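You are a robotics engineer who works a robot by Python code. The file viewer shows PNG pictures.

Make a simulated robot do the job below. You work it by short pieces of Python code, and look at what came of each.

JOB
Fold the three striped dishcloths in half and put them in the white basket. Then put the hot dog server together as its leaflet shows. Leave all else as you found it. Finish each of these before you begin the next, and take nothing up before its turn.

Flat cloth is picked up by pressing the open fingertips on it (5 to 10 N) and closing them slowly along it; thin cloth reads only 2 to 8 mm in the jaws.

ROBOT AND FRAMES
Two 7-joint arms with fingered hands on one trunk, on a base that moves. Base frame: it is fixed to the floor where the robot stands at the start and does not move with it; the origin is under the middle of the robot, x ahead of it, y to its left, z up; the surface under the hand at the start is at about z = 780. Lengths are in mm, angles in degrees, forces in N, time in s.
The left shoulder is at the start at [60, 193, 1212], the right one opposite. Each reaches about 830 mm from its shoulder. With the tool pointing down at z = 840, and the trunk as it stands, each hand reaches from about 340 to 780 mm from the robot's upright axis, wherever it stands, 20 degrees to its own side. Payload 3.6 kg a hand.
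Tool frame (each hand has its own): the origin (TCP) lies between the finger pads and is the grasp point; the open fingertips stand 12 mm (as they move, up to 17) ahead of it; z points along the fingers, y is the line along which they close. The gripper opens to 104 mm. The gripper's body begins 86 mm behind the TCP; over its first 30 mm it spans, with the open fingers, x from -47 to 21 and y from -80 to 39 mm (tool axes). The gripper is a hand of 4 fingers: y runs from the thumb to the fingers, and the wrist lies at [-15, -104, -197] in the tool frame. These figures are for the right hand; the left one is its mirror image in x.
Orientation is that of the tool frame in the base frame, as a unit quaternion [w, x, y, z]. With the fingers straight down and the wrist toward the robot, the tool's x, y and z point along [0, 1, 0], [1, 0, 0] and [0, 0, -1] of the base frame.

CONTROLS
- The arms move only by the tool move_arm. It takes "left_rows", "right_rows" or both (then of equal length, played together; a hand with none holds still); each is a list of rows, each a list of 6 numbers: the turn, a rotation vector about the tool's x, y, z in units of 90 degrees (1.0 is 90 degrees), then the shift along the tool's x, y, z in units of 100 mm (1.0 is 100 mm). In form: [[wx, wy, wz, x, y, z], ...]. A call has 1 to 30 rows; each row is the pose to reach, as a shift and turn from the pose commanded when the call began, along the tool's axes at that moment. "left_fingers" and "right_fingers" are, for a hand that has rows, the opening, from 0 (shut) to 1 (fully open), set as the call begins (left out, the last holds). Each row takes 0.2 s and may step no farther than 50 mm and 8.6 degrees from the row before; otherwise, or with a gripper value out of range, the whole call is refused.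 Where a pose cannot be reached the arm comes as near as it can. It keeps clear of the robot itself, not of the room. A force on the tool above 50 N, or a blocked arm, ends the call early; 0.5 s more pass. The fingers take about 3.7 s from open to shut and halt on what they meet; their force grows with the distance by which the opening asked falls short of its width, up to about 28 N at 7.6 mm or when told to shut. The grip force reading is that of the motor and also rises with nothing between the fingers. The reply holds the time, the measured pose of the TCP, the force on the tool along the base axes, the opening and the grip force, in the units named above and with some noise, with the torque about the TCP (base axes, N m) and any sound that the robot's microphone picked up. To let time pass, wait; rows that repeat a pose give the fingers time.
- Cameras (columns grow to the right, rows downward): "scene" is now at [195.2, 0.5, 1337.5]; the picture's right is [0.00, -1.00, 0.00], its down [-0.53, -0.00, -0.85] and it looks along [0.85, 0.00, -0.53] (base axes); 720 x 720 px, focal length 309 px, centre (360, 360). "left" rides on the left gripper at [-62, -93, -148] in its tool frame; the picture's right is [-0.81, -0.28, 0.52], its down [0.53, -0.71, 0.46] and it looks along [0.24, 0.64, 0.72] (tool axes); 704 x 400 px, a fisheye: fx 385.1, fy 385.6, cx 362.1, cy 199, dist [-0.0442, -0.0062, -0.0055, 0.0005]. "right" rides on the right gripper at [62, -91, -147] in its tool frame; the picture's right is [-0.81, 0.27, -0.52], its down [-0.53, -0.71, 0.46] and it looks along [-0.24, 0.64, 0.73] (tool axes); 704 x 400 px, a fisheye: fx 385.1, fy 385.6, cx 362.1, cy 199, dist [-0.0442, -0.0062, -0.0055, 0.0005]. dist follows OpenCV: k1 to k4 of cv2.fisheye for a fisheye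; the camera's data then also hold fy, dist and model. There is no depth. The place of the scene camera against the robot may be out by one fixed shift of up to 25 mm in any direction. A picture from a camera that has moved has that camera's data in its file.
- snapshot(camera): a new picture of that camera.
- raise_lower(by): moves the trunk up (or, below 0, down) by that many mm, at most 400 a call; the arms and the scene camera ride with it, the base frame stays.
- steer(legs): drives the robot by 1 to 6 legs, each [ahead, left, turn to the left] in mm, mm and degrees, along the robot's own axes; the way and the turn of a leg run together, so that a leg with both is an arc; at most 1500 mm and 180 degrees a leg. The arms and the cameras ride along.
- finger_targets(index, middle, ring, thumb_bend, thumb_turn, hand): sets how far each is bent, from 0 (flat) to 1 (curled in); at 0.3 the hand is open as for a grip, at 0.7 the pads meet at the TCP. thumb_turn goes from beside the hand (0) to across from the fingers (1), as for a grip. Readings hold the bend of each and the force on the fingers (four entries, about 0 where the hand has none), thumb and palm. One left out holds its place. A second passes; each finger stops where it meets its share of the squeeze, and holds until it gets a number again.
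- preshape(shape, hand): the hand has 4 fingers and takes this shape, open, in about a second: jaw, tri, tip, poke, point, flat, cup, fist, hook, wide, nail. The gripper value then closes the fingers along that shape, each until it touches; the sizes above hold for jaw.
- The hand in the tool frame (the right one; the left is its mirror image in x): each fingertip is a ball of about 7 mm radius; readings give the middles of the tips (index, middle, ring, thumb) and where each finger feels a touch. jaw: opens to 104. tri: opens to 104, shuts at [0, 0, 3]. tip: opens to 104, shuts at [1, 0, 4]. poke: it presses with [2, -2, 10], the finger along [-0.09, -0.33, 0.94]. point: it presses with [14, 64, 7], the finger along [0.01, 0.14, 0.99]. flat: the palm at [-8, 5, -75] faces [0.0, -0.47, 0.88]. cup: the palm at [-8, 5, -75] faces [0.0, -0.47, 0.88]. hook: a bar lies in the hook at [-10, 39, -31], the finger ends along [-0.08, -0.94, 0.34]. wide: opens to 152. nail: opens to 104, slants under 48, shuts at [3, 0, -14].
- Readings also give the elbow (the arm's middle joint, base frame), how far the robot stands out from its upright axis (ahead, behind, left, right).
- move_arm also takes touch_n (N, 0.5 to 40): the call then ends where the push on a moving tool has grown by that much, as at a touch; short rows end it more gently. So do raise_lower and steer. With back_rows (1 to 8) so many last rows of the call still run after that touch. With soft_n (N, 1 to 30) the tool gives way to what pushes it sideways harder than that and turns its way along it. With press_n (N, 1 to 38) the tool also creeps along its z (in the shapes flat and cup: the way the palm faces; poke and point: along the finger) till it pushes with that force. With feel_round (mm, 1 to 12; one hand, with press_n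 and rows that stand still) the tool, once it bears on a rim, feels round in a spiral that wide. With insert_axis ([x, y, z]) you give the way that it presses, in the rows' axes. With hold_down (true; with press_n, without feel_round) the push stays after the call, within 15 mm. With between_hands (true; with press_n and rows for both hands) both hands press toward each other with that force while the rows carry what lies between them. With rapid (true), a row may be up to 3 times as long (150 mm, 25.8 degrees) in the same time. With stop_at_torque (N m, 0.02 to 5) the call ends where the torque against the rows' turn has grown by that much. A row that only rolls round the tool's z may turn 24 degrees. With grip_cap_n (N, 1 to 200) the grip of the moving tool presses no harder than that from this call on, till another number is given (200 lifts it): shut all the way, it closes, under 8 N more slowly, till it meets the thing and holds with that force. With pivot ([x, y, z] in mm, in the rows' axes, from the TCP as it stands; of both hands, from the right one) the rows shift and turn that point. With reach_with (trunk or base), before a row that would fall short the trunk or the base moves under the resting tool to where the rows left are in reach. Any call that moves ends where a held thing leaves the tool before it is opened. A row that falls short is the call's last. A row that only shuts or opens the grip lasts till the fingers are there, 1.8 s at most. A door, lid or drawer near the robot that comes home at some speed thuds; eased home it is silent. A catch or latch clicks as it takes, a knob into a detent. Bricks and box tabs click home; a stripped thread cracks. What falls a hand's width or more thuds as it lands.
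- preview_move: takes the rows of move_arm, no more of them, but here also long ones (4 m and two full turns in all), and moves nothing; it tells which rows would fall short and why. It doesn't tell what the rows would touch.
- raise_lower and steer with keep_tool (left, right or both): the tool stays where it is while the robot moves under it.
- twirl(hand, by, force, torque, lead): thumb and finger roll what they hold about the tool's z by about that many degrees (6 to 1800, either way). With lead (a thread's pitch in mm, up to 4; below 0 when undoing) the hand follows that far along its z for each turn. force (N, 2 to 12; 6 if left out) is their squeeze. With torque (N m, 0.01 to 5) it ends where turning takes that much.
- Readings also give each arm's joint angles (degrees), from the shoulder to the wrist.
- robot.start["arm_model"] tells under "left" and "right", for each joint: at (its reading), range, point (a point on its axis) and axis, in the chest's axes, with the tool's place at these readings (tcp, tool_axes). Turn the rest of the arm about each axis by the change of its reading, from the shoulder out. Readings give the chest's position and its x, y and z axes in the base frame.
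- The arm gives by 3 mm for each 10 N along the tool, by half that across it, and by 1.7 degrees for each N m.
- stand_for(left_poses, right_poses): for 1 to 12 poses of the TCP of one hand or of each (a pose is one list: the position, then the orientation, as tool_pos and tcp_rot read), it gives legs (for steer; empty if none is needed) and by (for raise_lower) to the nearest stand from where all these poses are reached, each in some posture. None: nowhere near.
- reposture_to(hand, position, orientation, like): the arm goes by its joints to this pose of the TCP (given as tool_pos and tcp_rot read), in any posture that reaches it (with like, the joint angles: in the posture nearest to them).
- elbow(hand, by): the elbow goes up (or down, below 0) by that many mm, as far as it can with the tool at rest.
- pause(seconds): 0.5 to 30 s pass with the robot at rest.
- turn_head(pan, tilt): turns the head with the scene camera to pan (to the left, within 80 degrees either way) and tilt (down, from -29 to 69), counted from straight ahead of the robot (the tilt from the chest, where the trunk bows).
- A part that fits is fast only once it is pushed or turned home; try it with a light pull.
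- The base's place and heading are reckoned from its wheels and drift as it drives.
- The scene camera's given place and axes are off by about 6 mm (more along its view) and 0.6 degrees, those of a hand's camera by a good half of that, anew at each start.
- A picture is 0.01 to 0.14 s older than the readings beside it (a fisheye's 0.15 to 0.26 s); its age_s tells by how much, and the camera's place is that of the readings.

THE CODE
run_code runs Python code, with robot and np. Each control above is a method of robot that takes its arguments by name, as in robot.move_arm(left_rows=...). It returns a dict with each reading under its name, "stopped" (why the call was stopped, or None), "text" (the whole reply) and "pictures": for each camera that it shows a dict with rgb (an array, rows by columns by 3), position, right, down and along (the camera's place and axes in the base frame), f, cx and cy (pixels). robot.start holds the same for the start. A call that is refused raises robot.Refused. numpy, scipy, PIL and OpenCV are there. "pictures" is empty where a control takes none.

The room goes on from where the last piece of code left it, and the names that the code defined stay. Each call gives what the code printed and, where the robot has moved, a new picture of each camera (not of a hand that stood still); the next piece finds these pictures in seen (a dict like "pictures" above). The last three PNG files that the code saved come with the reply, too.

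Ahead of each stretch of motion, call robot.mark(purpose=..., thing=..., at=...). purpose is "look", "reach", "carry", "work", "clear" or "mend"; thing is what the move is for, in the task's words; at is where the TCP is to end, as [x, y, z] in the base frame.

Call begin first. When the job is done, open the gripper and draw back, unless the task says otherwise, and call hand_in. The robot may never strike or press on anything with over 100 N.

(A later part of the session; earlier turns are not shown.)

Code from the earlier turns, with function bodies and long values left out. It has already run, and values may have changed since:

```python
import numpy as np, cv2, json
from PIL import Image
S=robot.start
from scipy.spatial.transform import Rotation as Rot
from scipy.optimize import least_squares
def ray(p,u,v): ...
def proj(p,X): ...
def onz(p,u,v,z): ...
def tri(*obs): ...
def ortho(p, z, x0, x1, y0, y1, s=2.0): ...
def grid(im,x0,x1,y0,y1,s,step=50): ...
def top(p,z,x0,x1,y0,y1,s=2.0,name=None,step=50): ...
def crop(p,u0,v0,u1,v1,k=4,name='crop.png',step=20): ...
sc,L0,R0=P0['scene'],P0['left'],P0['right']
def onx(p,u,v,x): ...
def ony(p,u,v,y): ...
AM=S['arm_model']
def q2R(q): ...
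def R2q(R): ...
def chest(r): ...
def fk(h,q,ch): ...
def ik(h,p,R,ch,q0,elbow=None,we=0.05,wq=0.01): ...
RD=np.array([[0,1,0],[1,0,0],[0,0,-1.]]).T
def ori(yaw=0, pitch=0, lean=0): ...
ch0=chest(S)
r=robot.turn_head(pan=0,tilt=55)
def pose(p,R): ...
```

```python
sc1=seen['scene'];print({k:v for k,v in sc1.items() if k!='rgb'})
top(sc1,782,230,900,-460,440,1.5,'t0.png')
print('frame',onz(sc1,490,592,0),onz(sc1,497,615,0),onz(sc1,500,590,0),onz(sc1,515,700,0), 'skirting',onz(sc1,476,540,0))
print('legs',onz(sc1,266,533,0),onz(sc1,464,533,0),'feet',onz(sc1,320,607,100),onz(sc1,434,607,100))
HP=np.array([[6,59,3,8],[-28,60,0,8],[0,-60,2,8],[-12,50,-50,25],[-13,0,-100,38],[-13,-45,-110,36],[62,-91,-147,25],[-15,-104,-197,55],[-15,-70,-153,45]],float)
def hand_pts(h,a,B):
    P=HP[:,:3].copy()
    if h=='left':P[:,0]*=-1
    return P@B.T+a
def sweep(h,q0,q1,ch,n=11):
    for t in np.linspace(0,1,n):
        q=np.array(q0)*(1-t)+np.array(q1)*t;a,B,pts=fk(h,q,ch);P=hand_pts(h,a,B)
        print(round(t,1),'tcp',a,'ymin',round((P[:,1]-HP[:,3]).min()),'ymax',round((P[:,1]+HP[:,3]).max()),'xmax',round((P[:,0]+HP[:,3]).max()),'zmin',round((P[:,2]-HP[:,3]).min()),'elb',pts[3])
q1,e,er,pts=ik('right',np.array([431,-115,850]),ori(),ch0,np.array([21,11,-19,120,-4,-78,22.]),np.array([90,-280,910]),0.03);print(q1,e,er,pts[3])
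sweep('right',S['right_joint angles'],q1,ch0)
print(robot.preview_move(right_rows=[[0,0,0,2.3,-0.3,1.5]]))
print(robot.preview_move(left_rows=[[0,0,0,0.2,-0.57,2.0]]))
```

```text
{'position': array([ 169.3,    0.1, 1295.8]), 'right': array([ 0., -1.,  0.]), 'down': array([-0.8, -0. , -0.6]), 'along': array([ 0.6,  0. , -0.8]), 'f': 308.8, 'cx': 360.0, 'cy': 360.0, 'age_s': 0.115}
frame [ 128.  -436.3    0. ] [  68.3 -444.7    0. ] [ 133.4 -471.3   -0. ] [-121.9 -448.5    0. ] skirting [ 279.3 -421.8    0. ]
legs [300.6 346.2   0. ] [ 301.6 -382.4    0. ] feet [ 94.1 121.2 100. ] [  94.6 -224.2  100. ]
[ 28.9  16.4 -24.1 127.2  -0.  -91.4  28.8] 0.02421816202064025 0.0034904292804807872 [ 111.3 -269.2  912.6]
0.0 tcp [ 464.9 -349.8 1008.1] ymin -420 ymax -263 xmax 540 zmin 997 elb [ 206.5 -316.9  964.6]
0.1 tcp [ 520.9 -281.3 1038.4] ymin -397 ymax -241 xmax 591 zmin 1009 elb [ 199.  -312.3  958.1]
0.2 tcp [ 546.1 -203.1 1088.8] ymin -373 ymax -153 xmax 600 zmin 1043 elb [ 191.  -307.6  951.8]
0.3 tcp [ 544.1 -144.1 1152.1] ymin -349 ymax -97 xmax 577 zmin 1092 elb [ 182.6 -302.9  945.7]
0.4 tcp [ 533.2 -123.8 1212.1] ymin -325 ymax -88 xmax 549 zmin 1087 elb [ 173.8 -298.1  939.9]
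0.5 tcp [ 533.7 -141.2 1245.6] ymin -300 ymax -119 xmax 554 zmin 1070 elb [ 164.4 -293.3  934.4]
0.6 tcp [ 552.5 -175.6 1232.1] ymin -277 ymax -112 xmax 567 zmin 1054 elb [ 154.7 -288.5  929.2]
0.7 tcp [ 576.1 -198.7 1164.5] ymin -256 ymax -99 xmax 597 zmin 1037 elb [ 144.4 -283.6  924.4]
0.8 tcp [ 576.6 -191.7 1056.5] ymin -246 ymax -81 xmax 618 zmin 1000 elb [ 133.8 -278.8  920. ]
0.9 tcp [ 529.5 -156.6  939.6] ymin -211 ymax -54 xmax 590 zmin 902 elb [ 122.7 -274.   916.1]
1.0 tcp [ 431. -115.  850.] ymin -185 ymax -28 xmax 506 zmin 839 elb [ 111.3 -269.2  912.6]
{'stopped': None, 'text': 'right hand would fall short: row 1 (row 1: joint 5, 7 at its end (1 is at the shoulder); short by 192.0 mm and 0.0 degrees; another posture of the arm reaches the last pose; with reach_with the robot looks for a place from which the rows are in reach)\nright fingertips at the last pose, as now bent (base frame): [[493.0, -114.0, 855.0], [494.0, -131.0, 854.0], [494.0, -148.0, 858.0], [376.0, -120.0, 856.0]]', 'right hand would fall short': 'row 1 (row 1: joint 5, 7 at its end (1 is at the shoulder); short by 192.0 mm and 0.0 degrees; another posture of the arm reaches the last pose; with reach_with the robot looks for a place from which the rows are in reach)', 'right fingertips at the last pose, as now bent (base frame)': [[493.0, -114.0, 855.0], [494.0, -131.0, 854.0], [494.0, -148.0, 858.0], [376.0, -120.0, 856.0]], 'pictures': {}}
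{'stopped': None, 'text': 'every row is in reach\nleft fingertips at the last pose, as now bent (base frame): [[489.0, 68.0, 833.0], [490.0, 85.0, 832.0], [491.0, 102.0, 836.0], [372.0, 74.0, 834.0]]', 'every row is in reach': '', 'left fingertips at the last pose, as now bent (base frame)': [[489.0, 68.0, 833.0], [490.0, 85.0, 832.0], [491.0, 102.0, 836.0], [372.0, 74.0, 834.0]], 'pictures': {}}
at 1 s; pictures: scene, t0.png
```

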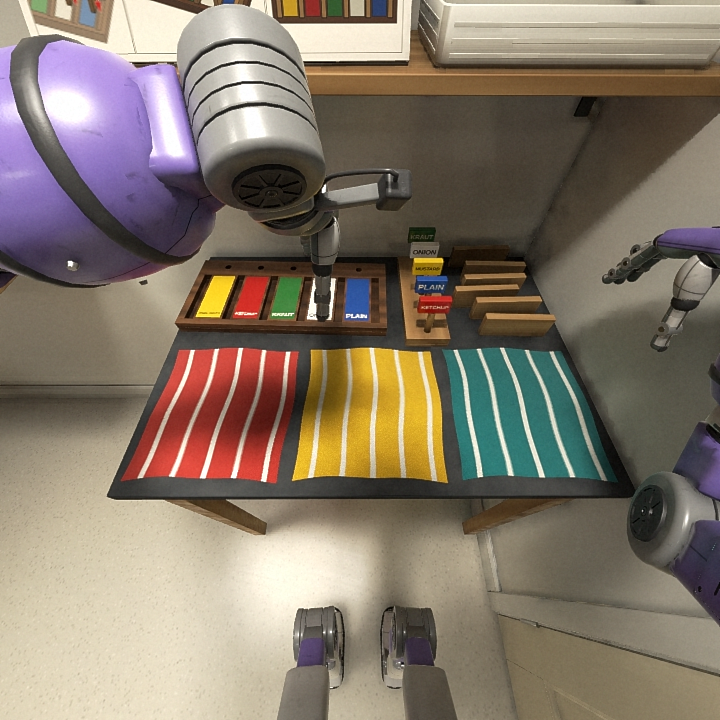

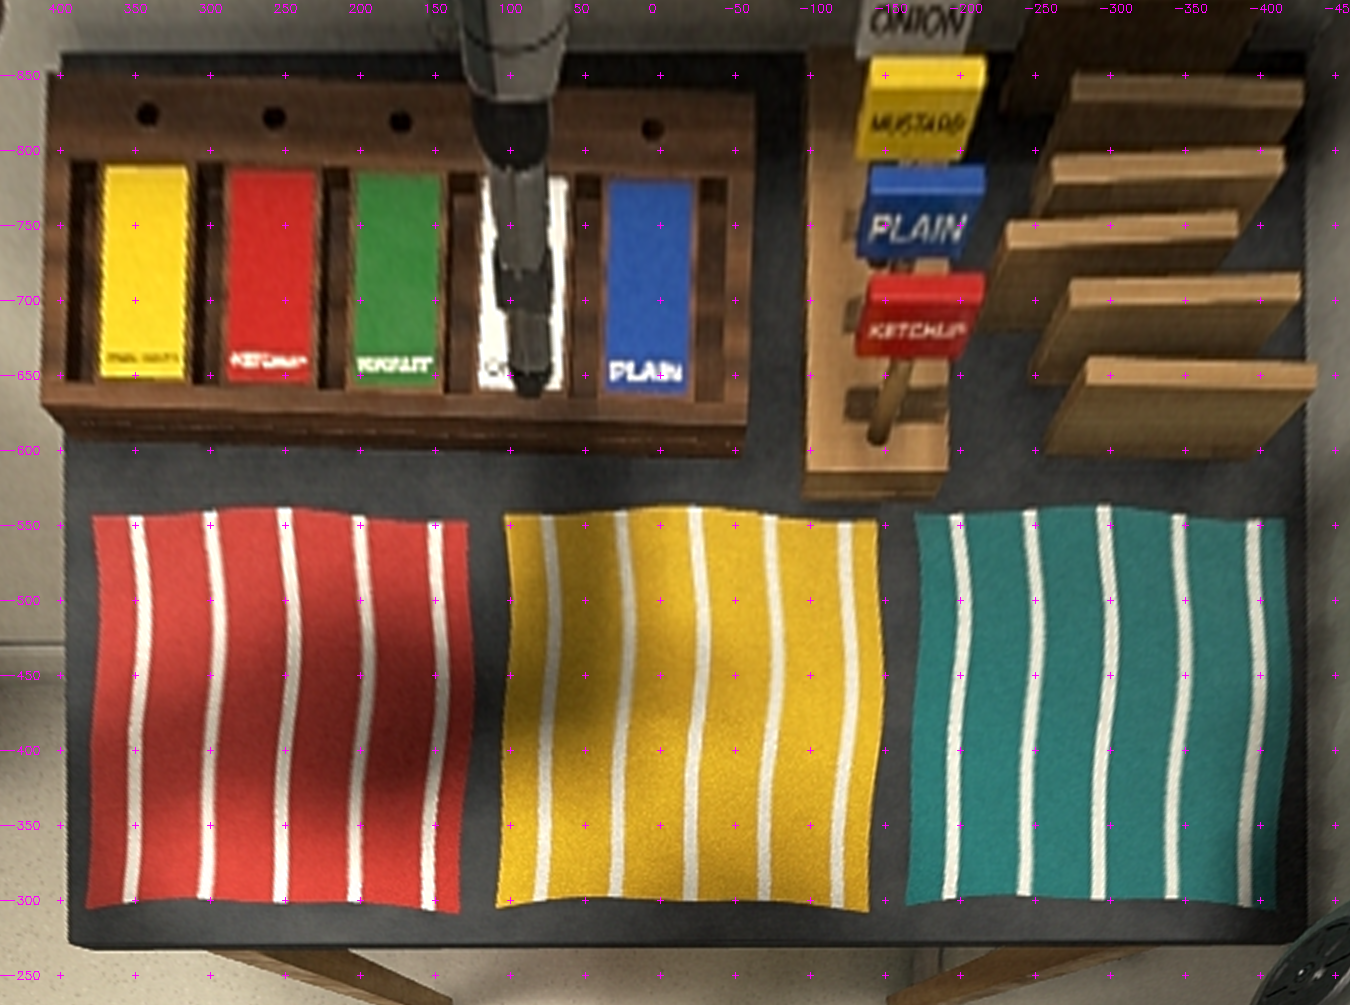

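```python
from scipy.interpolate import PchipInterpolator
from scipy.spatial.transform import Slerp
last=dict(r)
def upd(r):
    for k,v in r.items():
        if k!='pictures': last[k]=v
    return r
def cur(h): return np.array(last[h+'_tool_pos'],float),q2R(last[h+'_tcp_rot'])
def eul(R):
    M=R@RD.T
    a=Rot.from_matrix(M).as_euler('ZXY',degrees=True); return np.array([a[0],-a[2],-a[1]])
def show(r,extra=()):
    print('t',r.get('time'),'stopped',r.get('stopped'),'| base',r.get('robot x, y, heading'),'chest',r.get('chest position'),'out',r.get('stands out'))
    for h in('left','right'):
        if h+'_tool_pos' in r:
            print(' ',h,r[h+'_tool_pos'],'ypl',eul(q2R(r[h+'_tcp_rot'])),'F',r[h+'_force'],'w',r[h+'_width'],'g',r[h+'_grip_force'],'elb',r[h+'_elbow'],'q',np.round(r[h+'_joint angles']).astype(int).tolist())
            for e in extra: print('     ',e,r.get(h+'_'+e))
    known=set(S.keys())
    for k,v in r.items():
        if k not in known: print('  *',k,v)
def path(paths,step=40,astep=7.5,ease=True,nmin=1,hold=0):
    # paths: {hand:[(p,R),...]} equal length; returns absolute poses per row
    hs=list(paths);W={h:[cur(h)]+[(np.array(p,float),R) for p,R in paths[h]] for h in hs}
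    n=len(W[hs[0]]);seg=[]
    for i in range(n-1):
        seg.append(max(max(np.linalg.norm(W[h][i+1][0]-W[h][i][0])/step,np.degrees(Rot.from_matrix(W[h][i].__getitem__(1).T@W[h][i+1][1]).magnitude())/astep) for h in hs)+1e-3)
    T=np.concatenate([[0],np.cumsum(seg)])
    N=max(nmin,int(np.ceil(T[-1]+(1.0 if ease and T[-1]>1.5 else 0))))
    while True:
        w=np.ones(N)
        if ease and N>=3: w[0]=0.55;w[-1]=0.45
        ts=np.cumsum(w)/w.sum()*T[-1];ts[-1]=T[-1];out={};ok=True
        for h in hs:
            P=PchipInterpolator(T,np.array([w_[0] for w_ in W[h]]))(ts)
            Rs=Slerp(T,Rot.from_matrix([w_[1] for w_ in W[h]]))(ts)
            PP=np.vstack([W[h][0][0],P]);RR=Rot.concatenate([Rot.from_matrix(W[h][0][1]),Rs])
            if np.linalg.norm(np.diff(PP,axis=0),axis=1).max()>49 or np.degrees((RR[:-1].inv()*RR[1:]).magnitude()).max()>8.4: ok=False
            out[h]=[(P[i],Rs[i].as_matrix()) for i in range(N)]
            out[h]+=[out[h][-1]]*hold
        if ok: return out
        N+=1
def torows(h,poses):
    p0,R0=cur(h)
    return [list(map(float,np.concatenate([Rot.from_matrix(R0.T@R).as_rotvec()/(np.pi/2),R0.T@(p-p0)/100]))) for p,R in poses]
def go(left=None,right=None,lf=None,rf=None,step=40,astep=7.5,ease=True,nmin=1,hold=0,preview=False,quiet=False,extra=(),**kw):
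    ps={}
    if left is not None: ps['left']=left
    if right is not None: ps['right']=right
    out=path(ps,step,astep,ease,nmin,hold)
    a={h+'_rows':torows(h,out[h]) for h in out}
    n=len(list(a.values())[0]); assert n<=30,n
    if preview:
        t=robot.preview_move(**a)['text'];print(n,'rows:',t);return t
    if lf is not None:a['left_fingers']=lf
    if rf is not None:a['right_fingers']=rf
    r=upd(robot.move_arm(**a,**kw))
    if not quiet: show(r,extra)
    return r
print(eul(ori(10,20,5)))
robot.mark(purpose='reach',thing='red dishcloth',at=[432,345,880])
r=upd(robot.steer(legs=[[-40,220,0]]));show(r)
r=go(left=[((432,345,900),ori())],lf=0.6)
```

```text
[10. 20.  5.]
t 3.9 stopped None | base [-40.6, 213.8, 0.3] chest [2.5, 216.9, 1220.3] out [560.0, 260.0, 410.0, 420.0]
  left [448.7, 271.9, 1035.9] ypl [ 0.1 -0.  -0. ] F [0.3, 0.2, 0.1] w 103.6 g 0.0 elb [289.0, 564.0, 1166.0] q [103, 34, -73, 121, 50, -98, 78]
  right [426.6, -132.1, 1008.0] ypl [ 0.3  0.2 -0.1] F [-0.3, 0.5, 0.1] w 103.6 g 0.0 elb [168.0, -99.0, 965.0] q [49, 21, 23, 121, -153, 115, 172]
t 5.3 stopped None | base [-40.7, 214.1, 0.3] chest [2.3, 217.7, 1220.3] out [540.0, 260.0, 480.0, 420.0]
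  left [431.6, 345.7, 899.8] ypl [ 0.1 -0.   0.2] F [0.2, -0.1, -0.3] w 62.4 g 0.0 elb [220.0, 629.0, 1110.0] q [86, 50, -81, 124, 32, -80, 77]
  right [426.5, -131.3, 1008.3] ypl [ 0.3  0.2 -0.1] F [-0.4, 0.4, -0.3] w 103.6 g 0.1 elb [168.0, -99.0, 965.0] q [49, 21, 23, 121, -153, 115, 172]
  * left joints allow a turn about the tool's z of [230.0, -100.0]
at 5 s; pictures: scene, right, left
```

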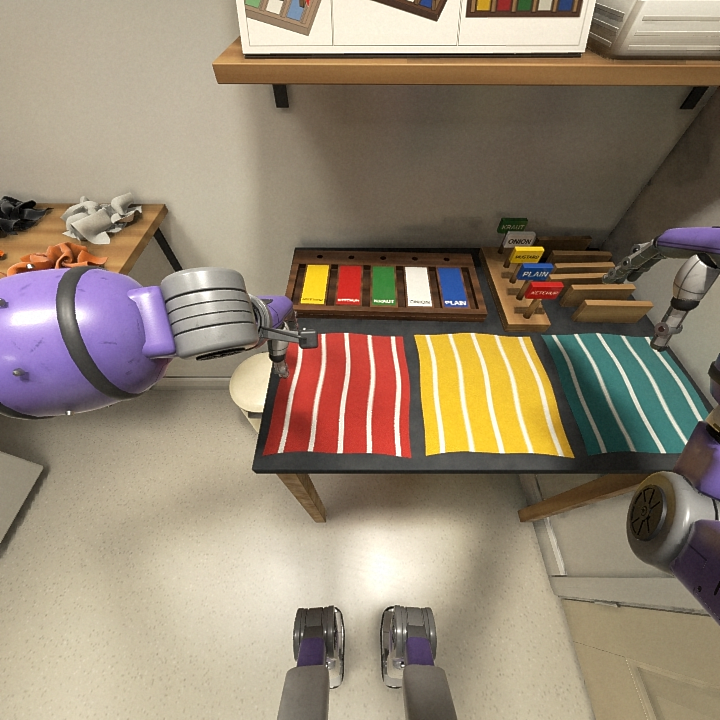

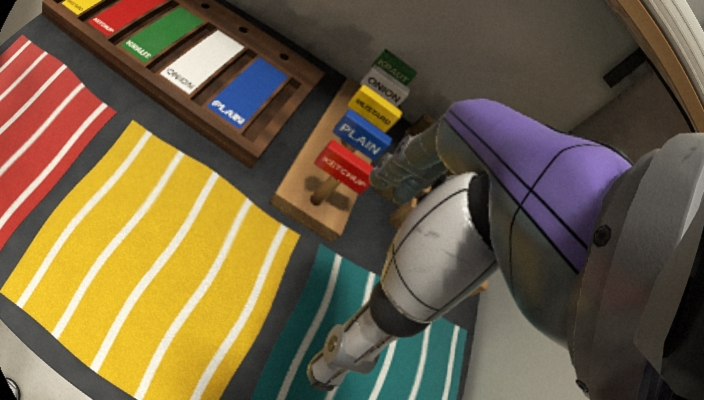

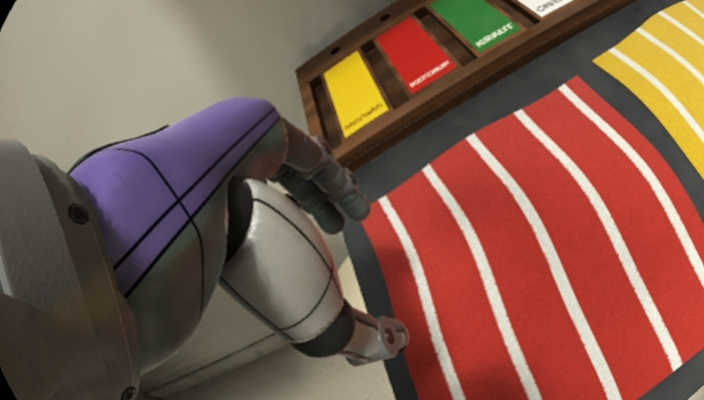

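```python
V1=dict(seen)
top(seen['scene'],782,270,700,-200,420,2,'t0.png');top(seen['left'],782,270,700,-200,420,2,'t1.png');top(seen['right'],782,270,700,-200,420,2,'t2.png')
ch=chest(last)
q1,e,er,pts=ik('right',np.array([432,150,910]),ori(),ch,np.array([29,16,-24,125,0,-90,28.]),np.array([90,-60,930]),0.03);print(q1,e,er,pts[3])
sweep('right',last['right_joint angles'],q1,ch)
```

```text
[  45.7   11.8  -31.3  122.1    1.7 -102.9   33.7] 0.07218397975912383 0.010076396072672102 [157.7 -23.6 934.4]
0.0 tcp [ 426.4 -131.2 1008.2] ymin -202 ymax -45 xmax 501 zmin 997 elb [167.9 -98.8 964.6]
0.1 tcp [ 491.2  -55.4 1050.8] ymin -175 ymax -17 xmax 560 zmin 1019 elb [168.3 -91.6 961.4]
0.2 tcp [ 518.7   29.  1116.8] ymin -147 ymax 77 xmax 570 zmin 1068 elb [168.5 -84.2 958.2]
0.3 tcp [ 514.3   89.2 1194.7] ymin -119 ymax 133 xmax 542 zmin 1118 elb [168.3 -76.8 955. ]
0.4 tcp [ 501.1  106.3 1264.3] ymin -90 ymax 136 xmax 521 zmin 1113 elb [167.8 -69.2 951.8]
0.5 tcp [ 503.7   86.2 1301.5] ymin -61 ymax 109 xmax 528 zmin 1103 elb [167.  -61.6 948.7]
0.6 tcp [ 529.9   55.6 1287.5] ymin -32 ymax 128 xmax 547 zmin 1093 elb [165.8 -54.  945.7]
0.7 tcp [ 563.2   44.8 1218.5] ymin -17 ymax 147 xmax 582 zmin 1082 elb [164.3 -46.3 942.7]
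0.8 tcp [ 571.2   67.7 1110.9] ymin 5 ymax 173 xmax 612 zmin 1057 elb [162.4 -38.7 939.8]
0.9 tcp [527.8 112.5 996.5] ymin 52 ymax 208 xmax 588 zmin 960 elb [160.2 -31.1 937.1]
1.0 tcp [432. 150. 910.] ymin 80 ymax 237 xmax 507 zmin 899 elb [157.7 -23.6 934.4]
at 5 s; pictures: t0.png, t1.png, t2.png
```

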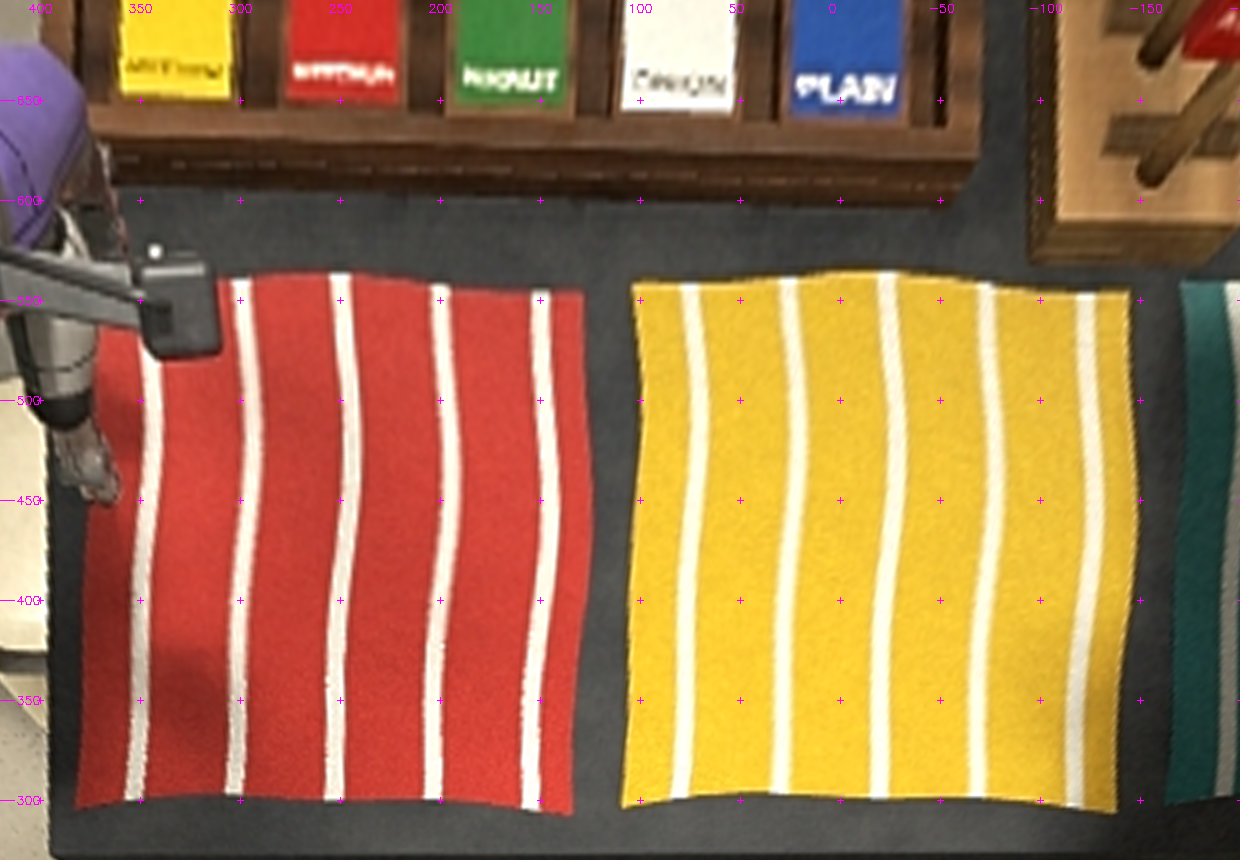

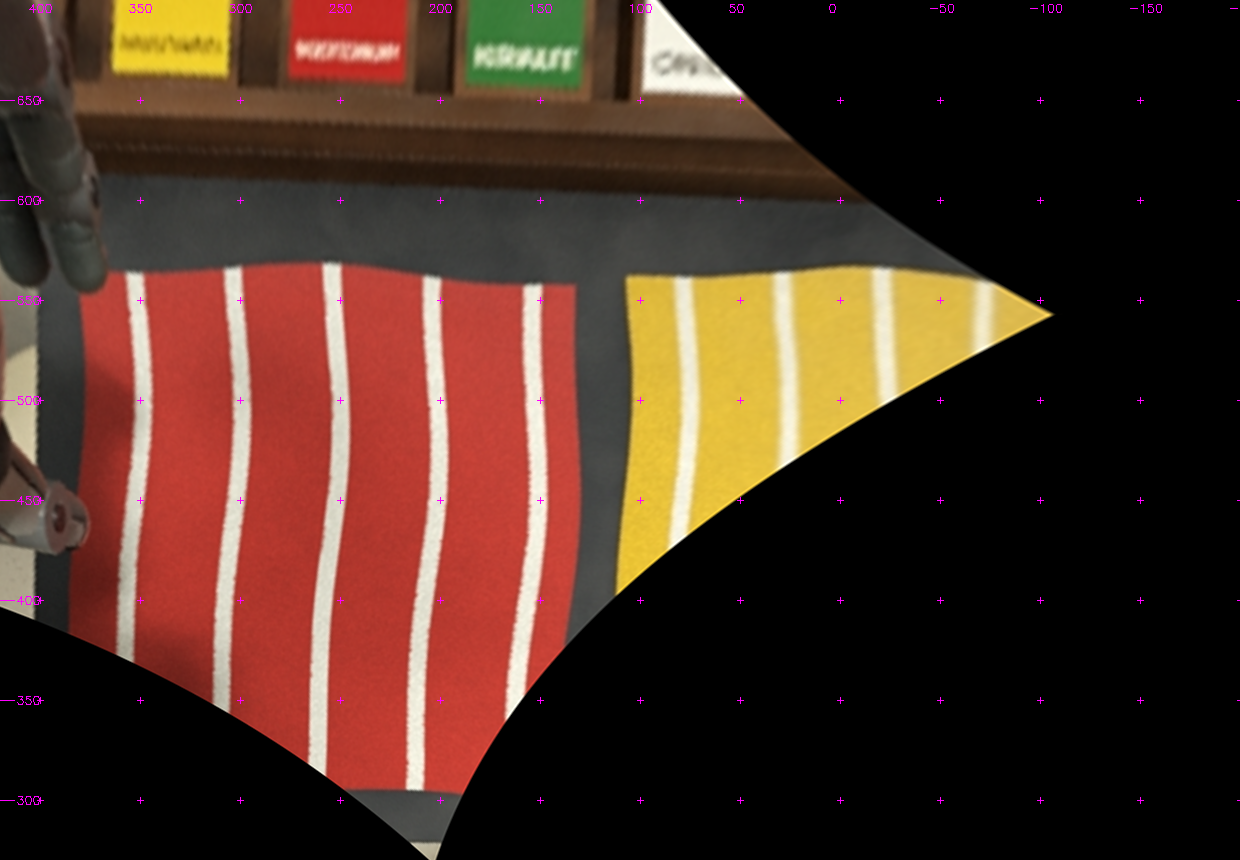

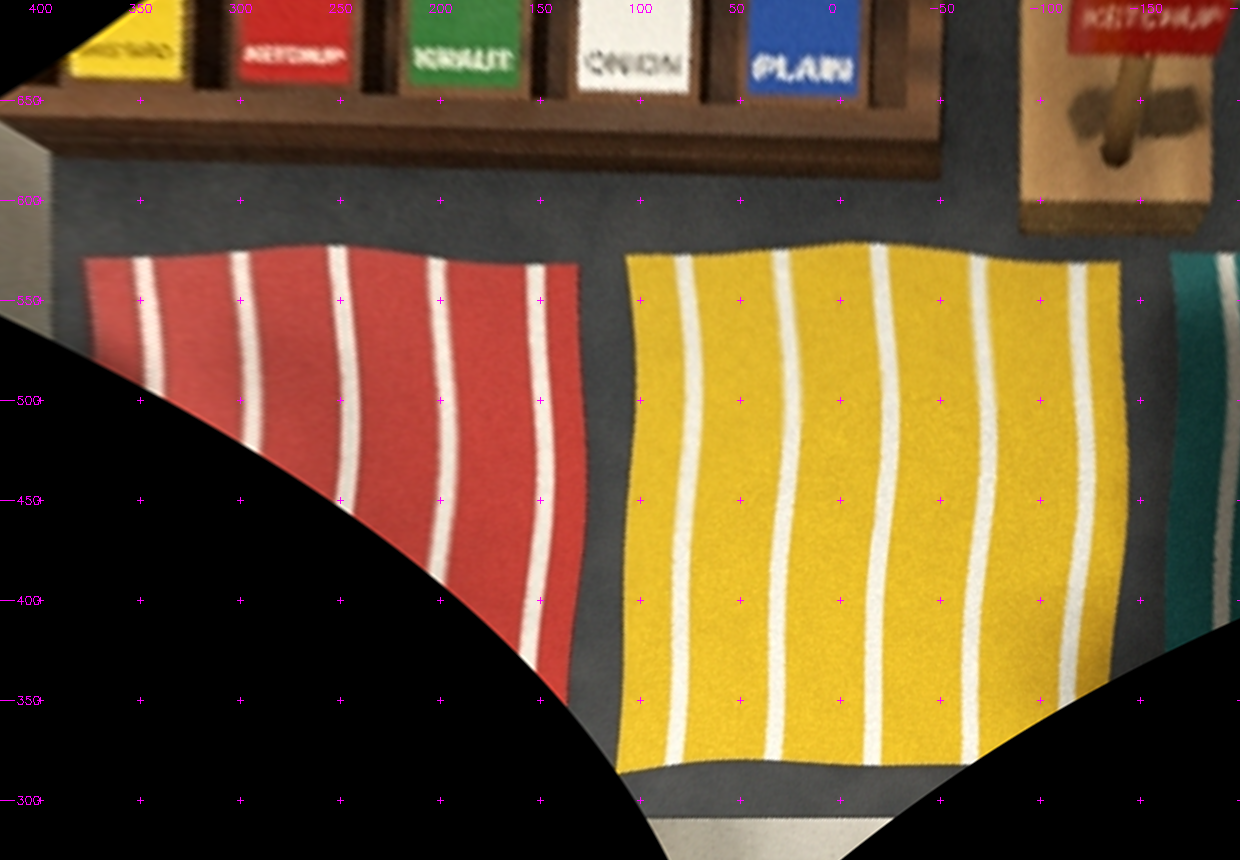

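```python
robot.mark(purpose='reach',thing='red dishcloth',at=[434,150,910])
try:
    r=upd(robot.reposture_to(hand='right',position=[434,150,910],orientation=R2q(ori()),like=[float(x) for x in q1]));show(r)
except robot.Refused as e: print(e)
```

```text
t 10.3 stopped None | base [-40.7, 214.1, 0.3] chest [2.3, 217.6, 1220.1] out [550.0, 260.0, 480.0, 330.0]
  left [431.6, 345.6, 900.2] ypl [ 0.1 -0.  -0. ] F [-0.1, 0.0, -0.1] w 62.7 g 0.1 elb [220.0, 629.0, 1110.0] q [86, 50, -81, 125, 32, -80, 77]
  right [433.9, 150.6, 910.0] ypl [ 0.2  0.1 -0.1] F [-0.1, 0.3, -0.6] w 103.9 g 0.0 elb [170.0, -45.0, 945.0] q [49, 16, -35, 122, 6, -102, 39]
at 10 s; pictures: scene, right
```

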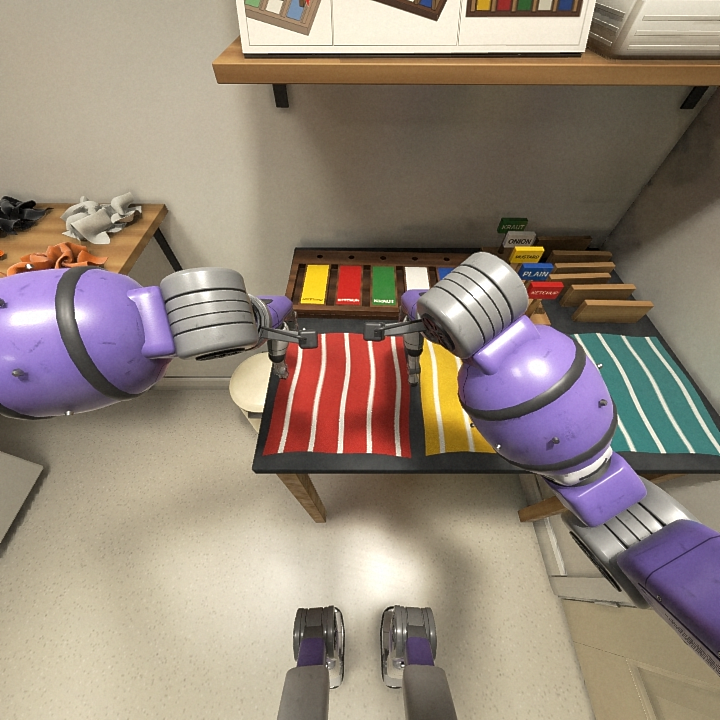

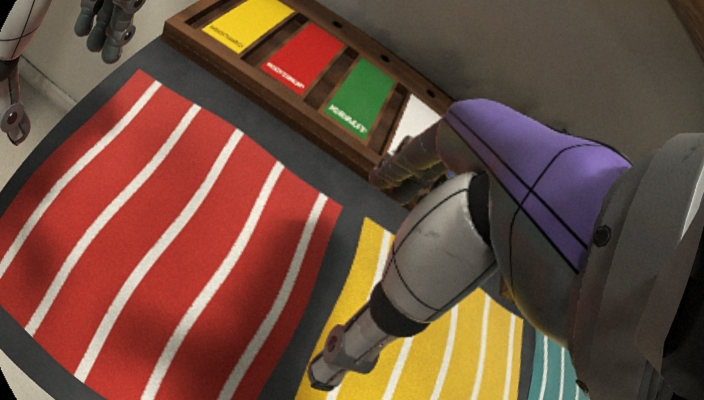

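```python
V2=dict(seen)
views=[('scene',sc,0),('scene',sc1,0),('left',L0,0),('right',R0,0),('scene',V1['scene'],1),('left',V1['left'],1),('right',V1['right'],1),('right',V2['right'],1)]
def patch(p,X,half,s=2.0):
    g=np.arange(half*s,-half*s-1,-1)/s
    A,B=np.meshgrid(X[0]+g,X[1]+g,indexing='ij');P=np.stack([A,B,np.full_like(A,X[2])],-1)
    uv=proj(p,P).astype(np.float32)
    return cv2.remap(p['rgb'],uv[...,0],uv[...,1],cv2.INTER_CUBIC).astype(np.float32)
def match(ref,Xr,p,Xg,half=14,sr=16,s=2.0):
    a=patch(ref,Xr,half,s);b=patch(p,Xg,half+sr,s)
    a=cv2.GaussianBlur(a,(0,0),1.5);b=cv2.GaussianBlur(b,(0,0),1.5)
    m=cv2.matchTemplate(b,a,cv2.TM_CCOEFF_NORMED);_,mx,_,(j,i)=cv2.minMaxLoc(m)
    if not(0<i<m.shape[0]-1 and 0<j<m.shape[1]-1): return None,0
    di=0.5*(m[i-1,j]-m[i+1,j])/(m[i-1,j]-2*m[i,j]+m[i+1,j]);dj=0.5*(m[i,j-1]-m[i,j+1])/(m[i,j-1]-2*m[i,j]+m[i,j+1])
    X=np.array([Xg[0]+sr-(i+di)/s,Xg[1]+sr-(j+dj)/s,Xg[2]]);return X,mx
F=[]
for y0 in (378,103,-171):
    for dy,xf,xn in [(0,558,297),(28,558,301),(78,560,303),(128,563,301),(178,557,301),(228,553,297),(249,553,294)]:
        F.append((xf,y0-dy,782));F.append((xn,y0-dy+4,782))
nF=len(F)
for yc,x0,x1 in [(344,648,790),(259,646,787),(175,644,785),(91,641,783),(7,639,780)]:
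    for dy in(28,-28):
        for x in (x0,x1): F.append(tuple(onz(sc1,*proj(sc1,(x,yc+dy,782)),802)))
F=np.array(F,float)
obs=[]
for i,X in enumerate(F):
    obs.append((i,1,*proj(sc1,X)))
    for vi,(c,p,st) in enumerate(views):
        if vi==1: continue
        g=X+np.array([12,4,0]) if c=='right' else X+np.array([3,2,0])
        uv=proj(p,g);H,W=p['rgb'].shape[:2]
        if not(12<uv[0]<W-12 and 12<uv[1]<H-12):continue
        Xm,sco=match(sc1,X,p,g,12,12)
        if Xm is not None and sco>0.9: obs.append((i,vi,*proj(p,Xm)))
print(len(obs),[sum(o[1]==v for o in obs) for v in range(len(views))])
def corr(p,c6,od=None):
    q=dict(p);B=np.array([p['right'],p['down'],p['along']]).T
    u,_,vt=np.linalg.svd(B);B=u@vt
    B2=B@Rot.from_rotvec(np.radians(c6[3:6])).as_matrix();pos=np.array(p['position'])+B@c6[:3]
    if len(c6)>6: pos=pos+c6[6:9]
    if od is not None:
        Z=Rot.from_euler('z',od[2],degrees=True).as_matrix();B2=Z@B2;pos=Z@pos+np.array([od[0],od[1],0])
    q['position']=pos;q['right'],q['down'],q['along']=B2.T;return q
ob=np.array(obs)
def unpack(x): return {'scene':x[:9],'left':x[9:15],'right':x[15:21]},x[21:24],x[24],x[25],x[26:].reshape(-1,2)
def res(x):
    C,od,z1,z2,XY=unpack(x);X=np.c_[XY,np.where(np.arange(len(XY))<nF,z1,z2)];e=[]
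    for vi,(c,p,st) in enumerate(views):
        o=ob[ob[:,1]==vi];q=corr(p,C[c],od if st==0 else None)
        e.append(((proj(q,X[o[:,0].astype(int)])-o[:,2:])/0.4).ravel())
    pr=[C['scene'][:3]/4,C['scene'][3:6]/.4,C['scene'][6:]/12,C['left'][:3]/2.3,C['left'][3:]/.25,C['right'][:3]/2.3,C['right'][3:]/.25,od/np.array([4,4,.3]),[(z1-782)/5]]
    return np.concatenate(e+pr)
x0=np.concatenate([np.zeros(24),[782,802],F[:,:2].ravel()])
s=least_squares(res,x0,loss='soft_l1',x_scale='jac');CAL,od,z1,z2,XY=unpack(s.x)
np.set_printoptions(precision=2);print(CAL,od,z1,z2,np.median(np.abs(s.fun))*.4,np.percentile(np.abs(s.fun),95)*.4);np.set_printoptions(precision=1)
print(XY[:nF].reshape(3,7,4))
```

```text
302 [58, 62, 25, 20, 54, 22, 34, 27]
{'scene': array([-1.25,  0.2 , -2.83, -0.5 ,  0.36,  0.07, 11.27,  9.27,  0.64]), 'left': array([-0.41, -4.93,  1.7 , -1.24, -0.1 , -0.15]), 'right': array([-0.9 ,  4.06, -7.86, -0.35, -0.11, -0.05])} [ 0.84 -2.71  0.08] 778.3273466009682 803.5061073814175 0.12378353779502049 0.9495134182212731
[[[ 565.7  383.   305.4  390. ]
  [ 566.4  356.   309.3  361.9]
  [ 568.4  305.9  311.2  311.5]
  [ 571.3  255.7  308.9  261.3]
  [ 565.1  205.5  308.5  210.8]
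  [ 561.8  155.4  304.7  160.7]
  [ 561.5  134.5  301.6  139.5]]

 [[ 566.5  108.   304.5  113.2]
  [ 566.6   79.9  308.5   85. ]
  [ 568.4   29.7  310.3   34.5]
  [ 571.6  -21.   308.2  -15.9]
  [ 565.3  -71.4  308.2  -66.6]
  [ 561.7 -121.9  303.8 -117.1]
  [ 561.5 -142.7  300.7 -138.4]]

 [[ 566.4 -168.2  303.8 -163.8]
  [ 566.5 -196.6  307.6 -192. ]
  [ 568.5 -247.   309.7 -243. ]
  [ 571.7 -297.5  307.5 -293.7]
  [ 565.2 -347.9  307.2 -344.5]
  [ 561.5 -398.7  303.2 -395.3]
  [ 561.4 -420.9  300.2 -416.6]]]
at 10 s; pictures: none, as the robot has not moved
```

```python
def cal(c,p=None):
    p=p if p is not None else seen[c]
    return corr(p,CAL[c])
def tips(h,r=None):
    r=r or last
    return np.array(r[h+'_fingertips'])@q2R(r[h+'_tcp_rot']).T+np.array(r[h+'_tool_pos'])
def over(p,pts,box,k=4,name='o.png',rad=0,step=20):
    im=crop(p,*box,k,None,step)
    for X in pts:
        u,v=proj(p,X);c=(int((u-box[0]+.5)*k),int((v-box[1]+.5)*k))
        cv2.drawMarker(im,c,(0,255,0),cv2.MARKER_CROSS,8,1)
        if rad: cv2.circle(im,c,int(rad*p['f']/np.linalg.norm(X-p['position'])*k),(0,255,0),1)
    if name: Image.fromarray(im).save(name)
    return im
T=np.vstack([tips('left'),tips('right')])
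over(cal('scene',V2['scene']),T,(250,290,450,410),6,'a.png',7)
over(cal('right',V2['right']),T,(0,0,450,400),3,'b.png',7)
over(cal('left',V1['left']),tips('left'),(250,130,450,400),3,'c.png',7)
```

```text
at 10 s; pictures: a.png, b.png, c.png
```

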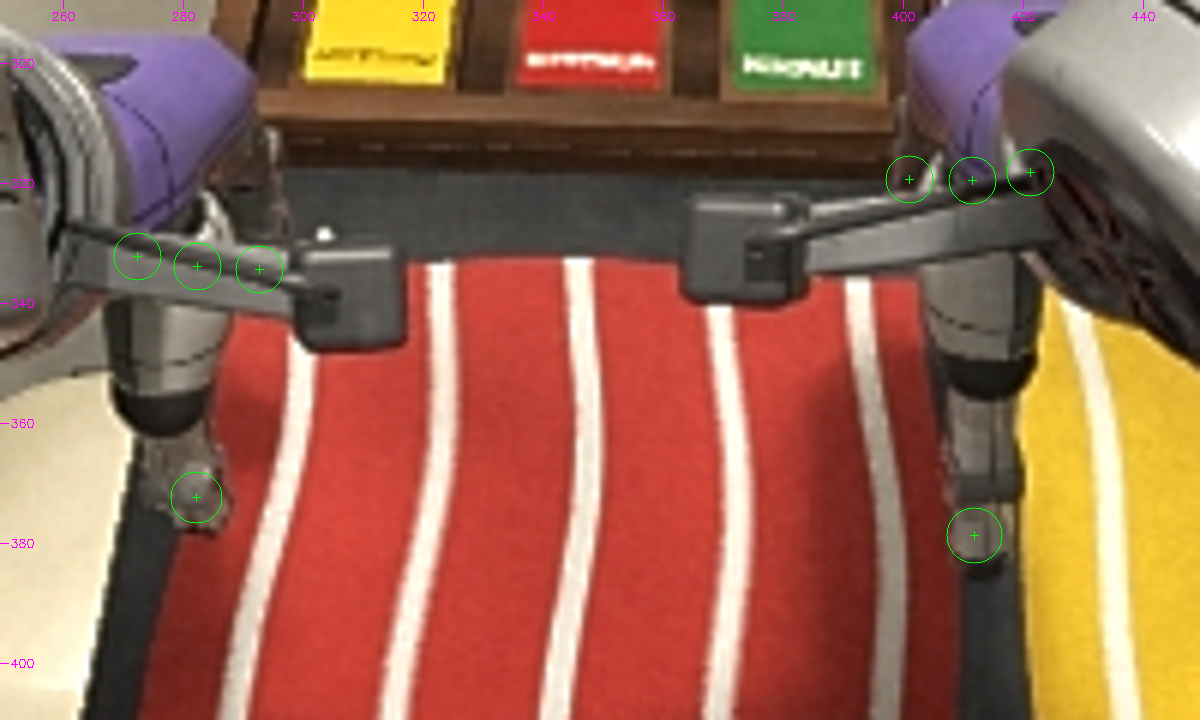

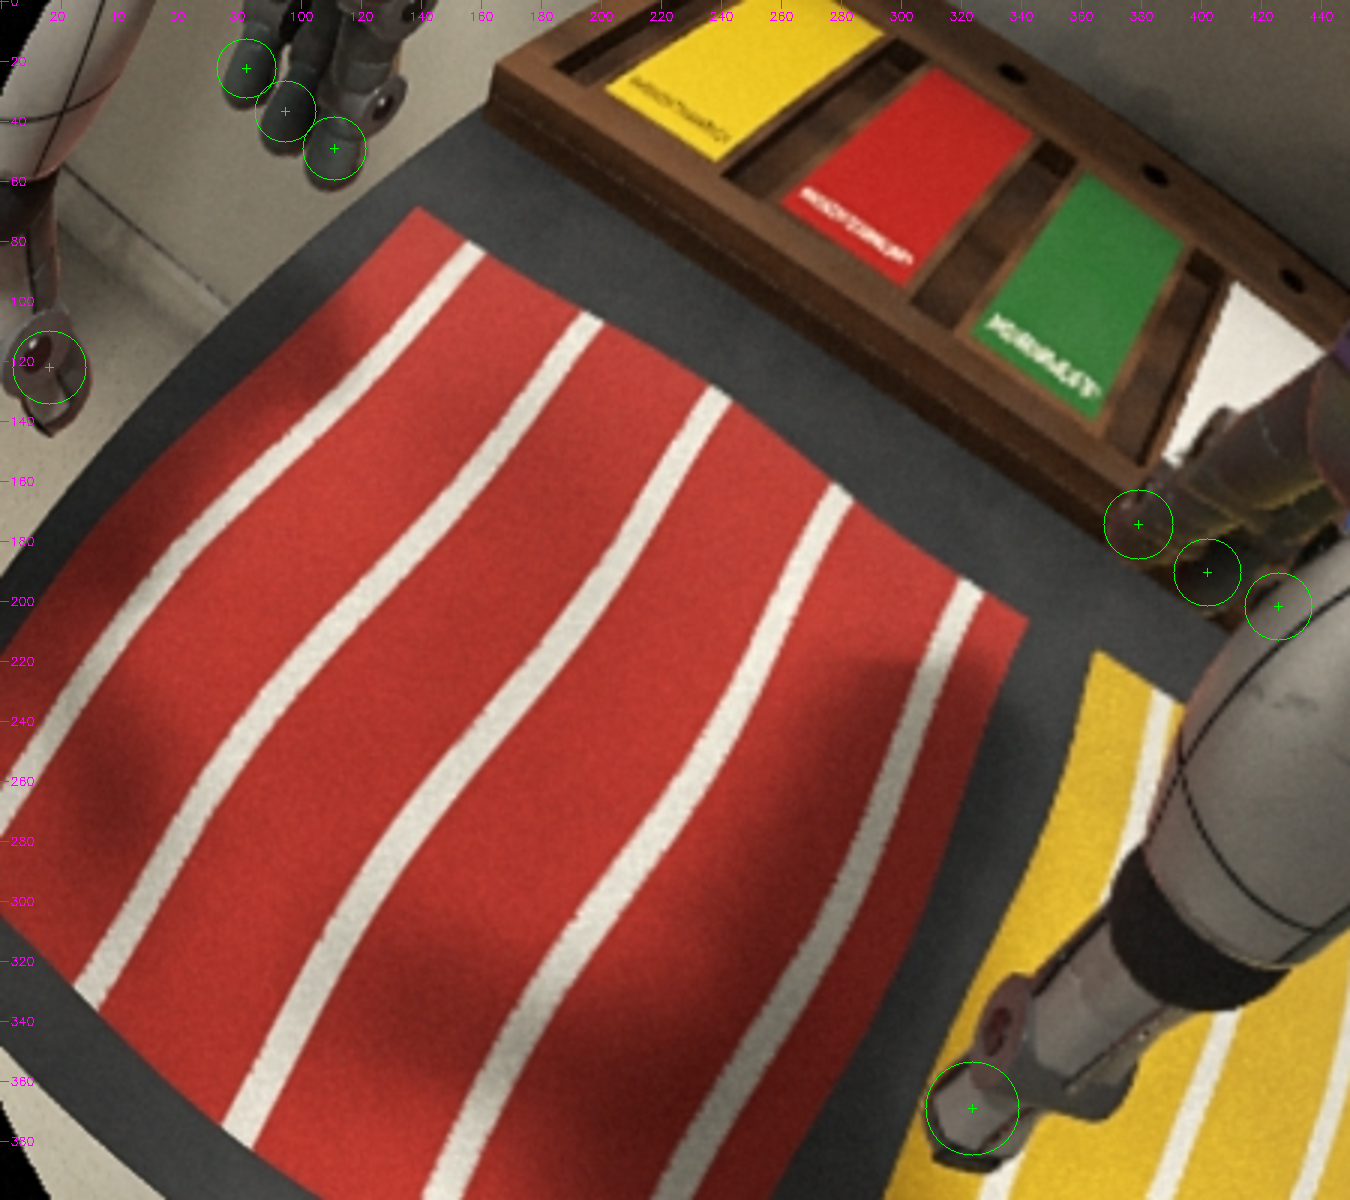

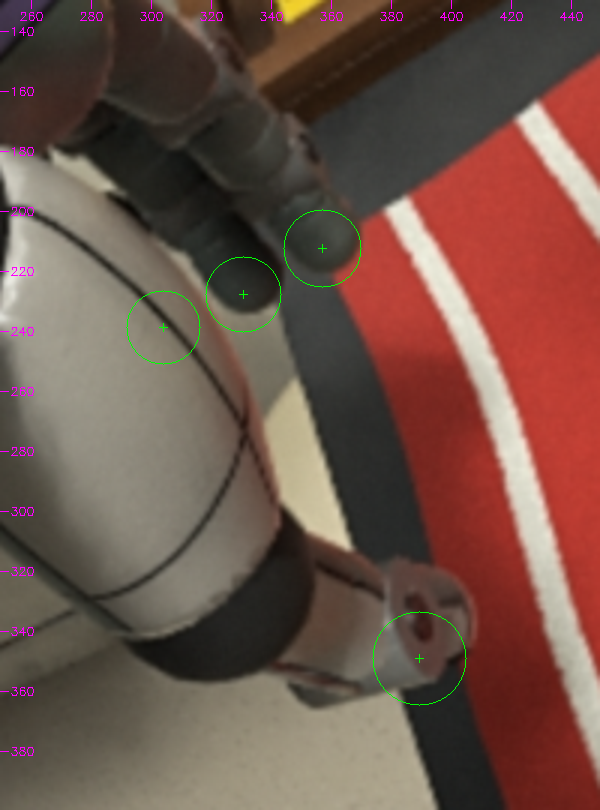

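```python
robot.mark(purpose='reach',thing='red dishcloth',at=[436,160,797])
r=go(left=[((436,353,850),ori()),((436,354,804),ori())],right=[((435,160,850),ori()),((435,160,804),ori())],lf=0.6,rf=0.6,step=30)
Z=[0,0,0,0,0,0]
r=upd(robot.move_arm(left_rows=[Z]*5,right_rows=[Z]*5,press_n=7));show(r,('finger forces','fingertips'))
```

```text
t 11.7 stopped None | base [-40.7, 214.1, 0.3] chest [2.3, 217.7, 1220.0] out [540.0, 260.0, 460.0, 340.0]
  left [436.4, 353.9, 804.0] ypl [ 0.1 -0.  -0. ] F [0.2, 0.3, 0.2] w 62.7 g 0.0 elb [207.0, 620.0, 1073.0] q [77, 47, -86, 114, 20, -68, 80]
  right [434.5, 159.7, 803.6] ypl [-0.  -0.  -0.2] F [-0.2, 0.5, 0.1] w 63.6 g 0.0 elb [127.0, -47.0, 926.0] q [40, 17, -40, 110, -1, -83, 43]
  * left joints allow a turn about the tool's z of [50.0, -110.0]
  * right joints allow a turn about the tool's z of [70.0, -220.0]
t 13.2 stopped None | base [-40.7, 214.1, 0.3] chest [1.4, 217.7, 1220.2] out [550.0, 260.0, 460.0, 340.0]
  left [437.1, 354.0, 792.4] ypl [0.2 0.3 0. ] F [-0.5, 1.1, 7.0] w 62.7 g 0.1 elb [206.0, 617.0, 1067.0] q [76, 46, -87, 112, 18, -67, 80]
      finger forces [0.0, 0.0, 0.1, 0.0, 0.0, 0.0]
      fingertips [[-6.2, 37.2, 4.5], [10.7, 37.5, 3.6], [26.9, 38.3, 0.2], [0.2, -39.1, 2.7]]
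  right [435.3, 159.6, 792.3] ypl [-0.2  0.2 -0.2] F [-0.2, 0.2, 6.1] w 63.8 g 0.2 elb [123.0, -47.0, 925.0] q [40, 17, -40, 108, -2, -81, 43]
      finger forces [0.0, 0.1, 0.0, 0.0, 0.0, 0.1]
      fingertips [[5.8, 37.7, 3.8], [-11.1, 37.5, 4.0], [-27.5, 39.1, -0.2], [-0.2, -39.7, 3.6]]
  * left_mean force [0.21, 0.3, 1.96]
  * right_mean force [-0.11, 0.18, 1.62]
  * left joints allow a turn about the tool's z of [50.0, -120.0]
  * right joints allow a turn about the tool's z of [80.0, -220.0]
at 13 s; pictures: scene, right, left
```

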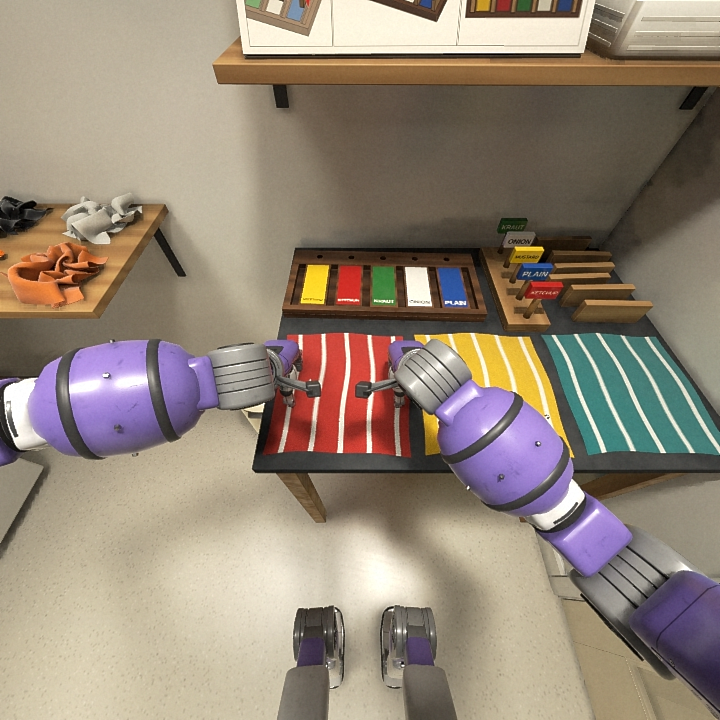

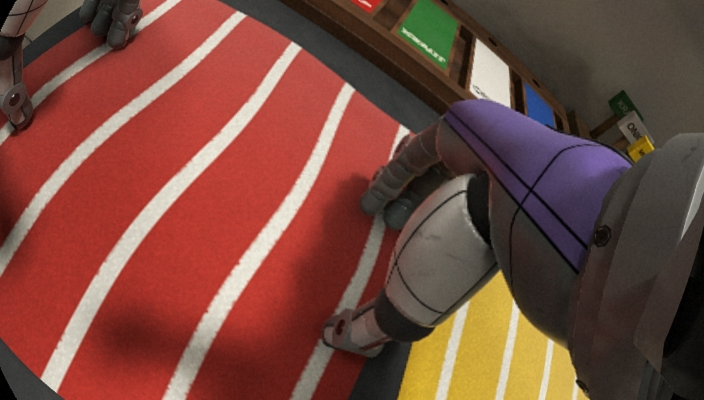

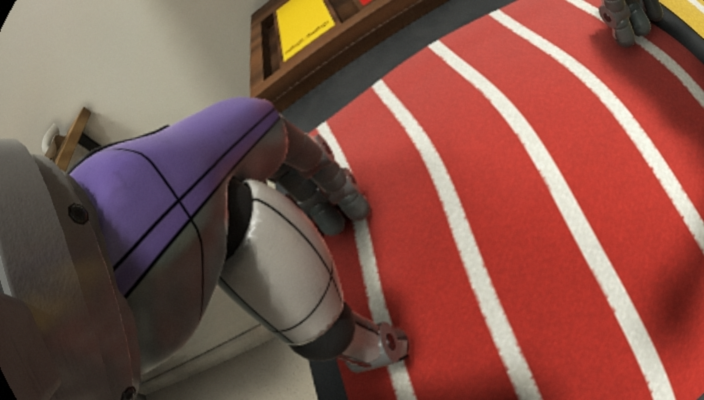

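```python
V3=dict(seen);V3r=dict(last)
robot.mark(purpose='work',thing='red dishcloth',at=[436,160,793])
r=upd(robot.move_arm(left_rows=[Z]*13,right_rows=[Z]*13,press_n=7,left_fingers=0,right_fingers=0));show(r,('finger forces','fingertips'))
```

```text
t 16.8 stopped stopped in row 4 (left hand): the held thing left the tool; the commanded pose is now the measured one | base [-40.7, 214.1, 0.3] chest [2.2, 217.7, 1219.9] out [530.0, 260.0, 460.0, 330.0]
  left [439.0, 352.8, 793.0] ypl [-0.   0.7  0.4] F [1.9, 1.3, 4.2] w 0.3 g 0.1 elb [205.0, 617.0, 1066.0] q [76, 46, -86, 112, 18, -66, 80]
      finger forces [0.1, 0.1, 0.0, 0.0, 0.1, 0.0]
      fingertips [[-6.1, 9.1, 5.0], [11.3, 11.4, 3.8], [26.8, 7.0, 0.5], [0.5, -3.5, 2.9]]
  right [435.0, 161.1, 790.6] ypl [ 0.   0.2 -0.3] F [-0.1, 0.5, -0.1] w 4.8 g 28.2 elb [122.0, -46.0, 924.0] q [39, 17, -40, 108, -2, -81, 43]
      finger forces [0.1, 0.0, 0.1, 0.0, 0.0, 0.0]
      fingertips [[4.2, -7.8, 0.5], [-11.1, 12.1, 1.5], [-28.1, 2.5, 0.5], [-4.0, 2.2, -3.4]]
  * left_mean force [2.23, 0.72, 8.42]
  * right_mean force [-0.54, 1.21, 4.71]
  * left joints allow a turn about the tool's z of [50.0, -120.0]
  * right joints allow a turn about the tool's z of [80.0, -220.0]
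  * stopped in row 4 (left hand) the held thing left the tool; the commanded pose is now the measured one
at 17 s; pictures: scene, right, left
```

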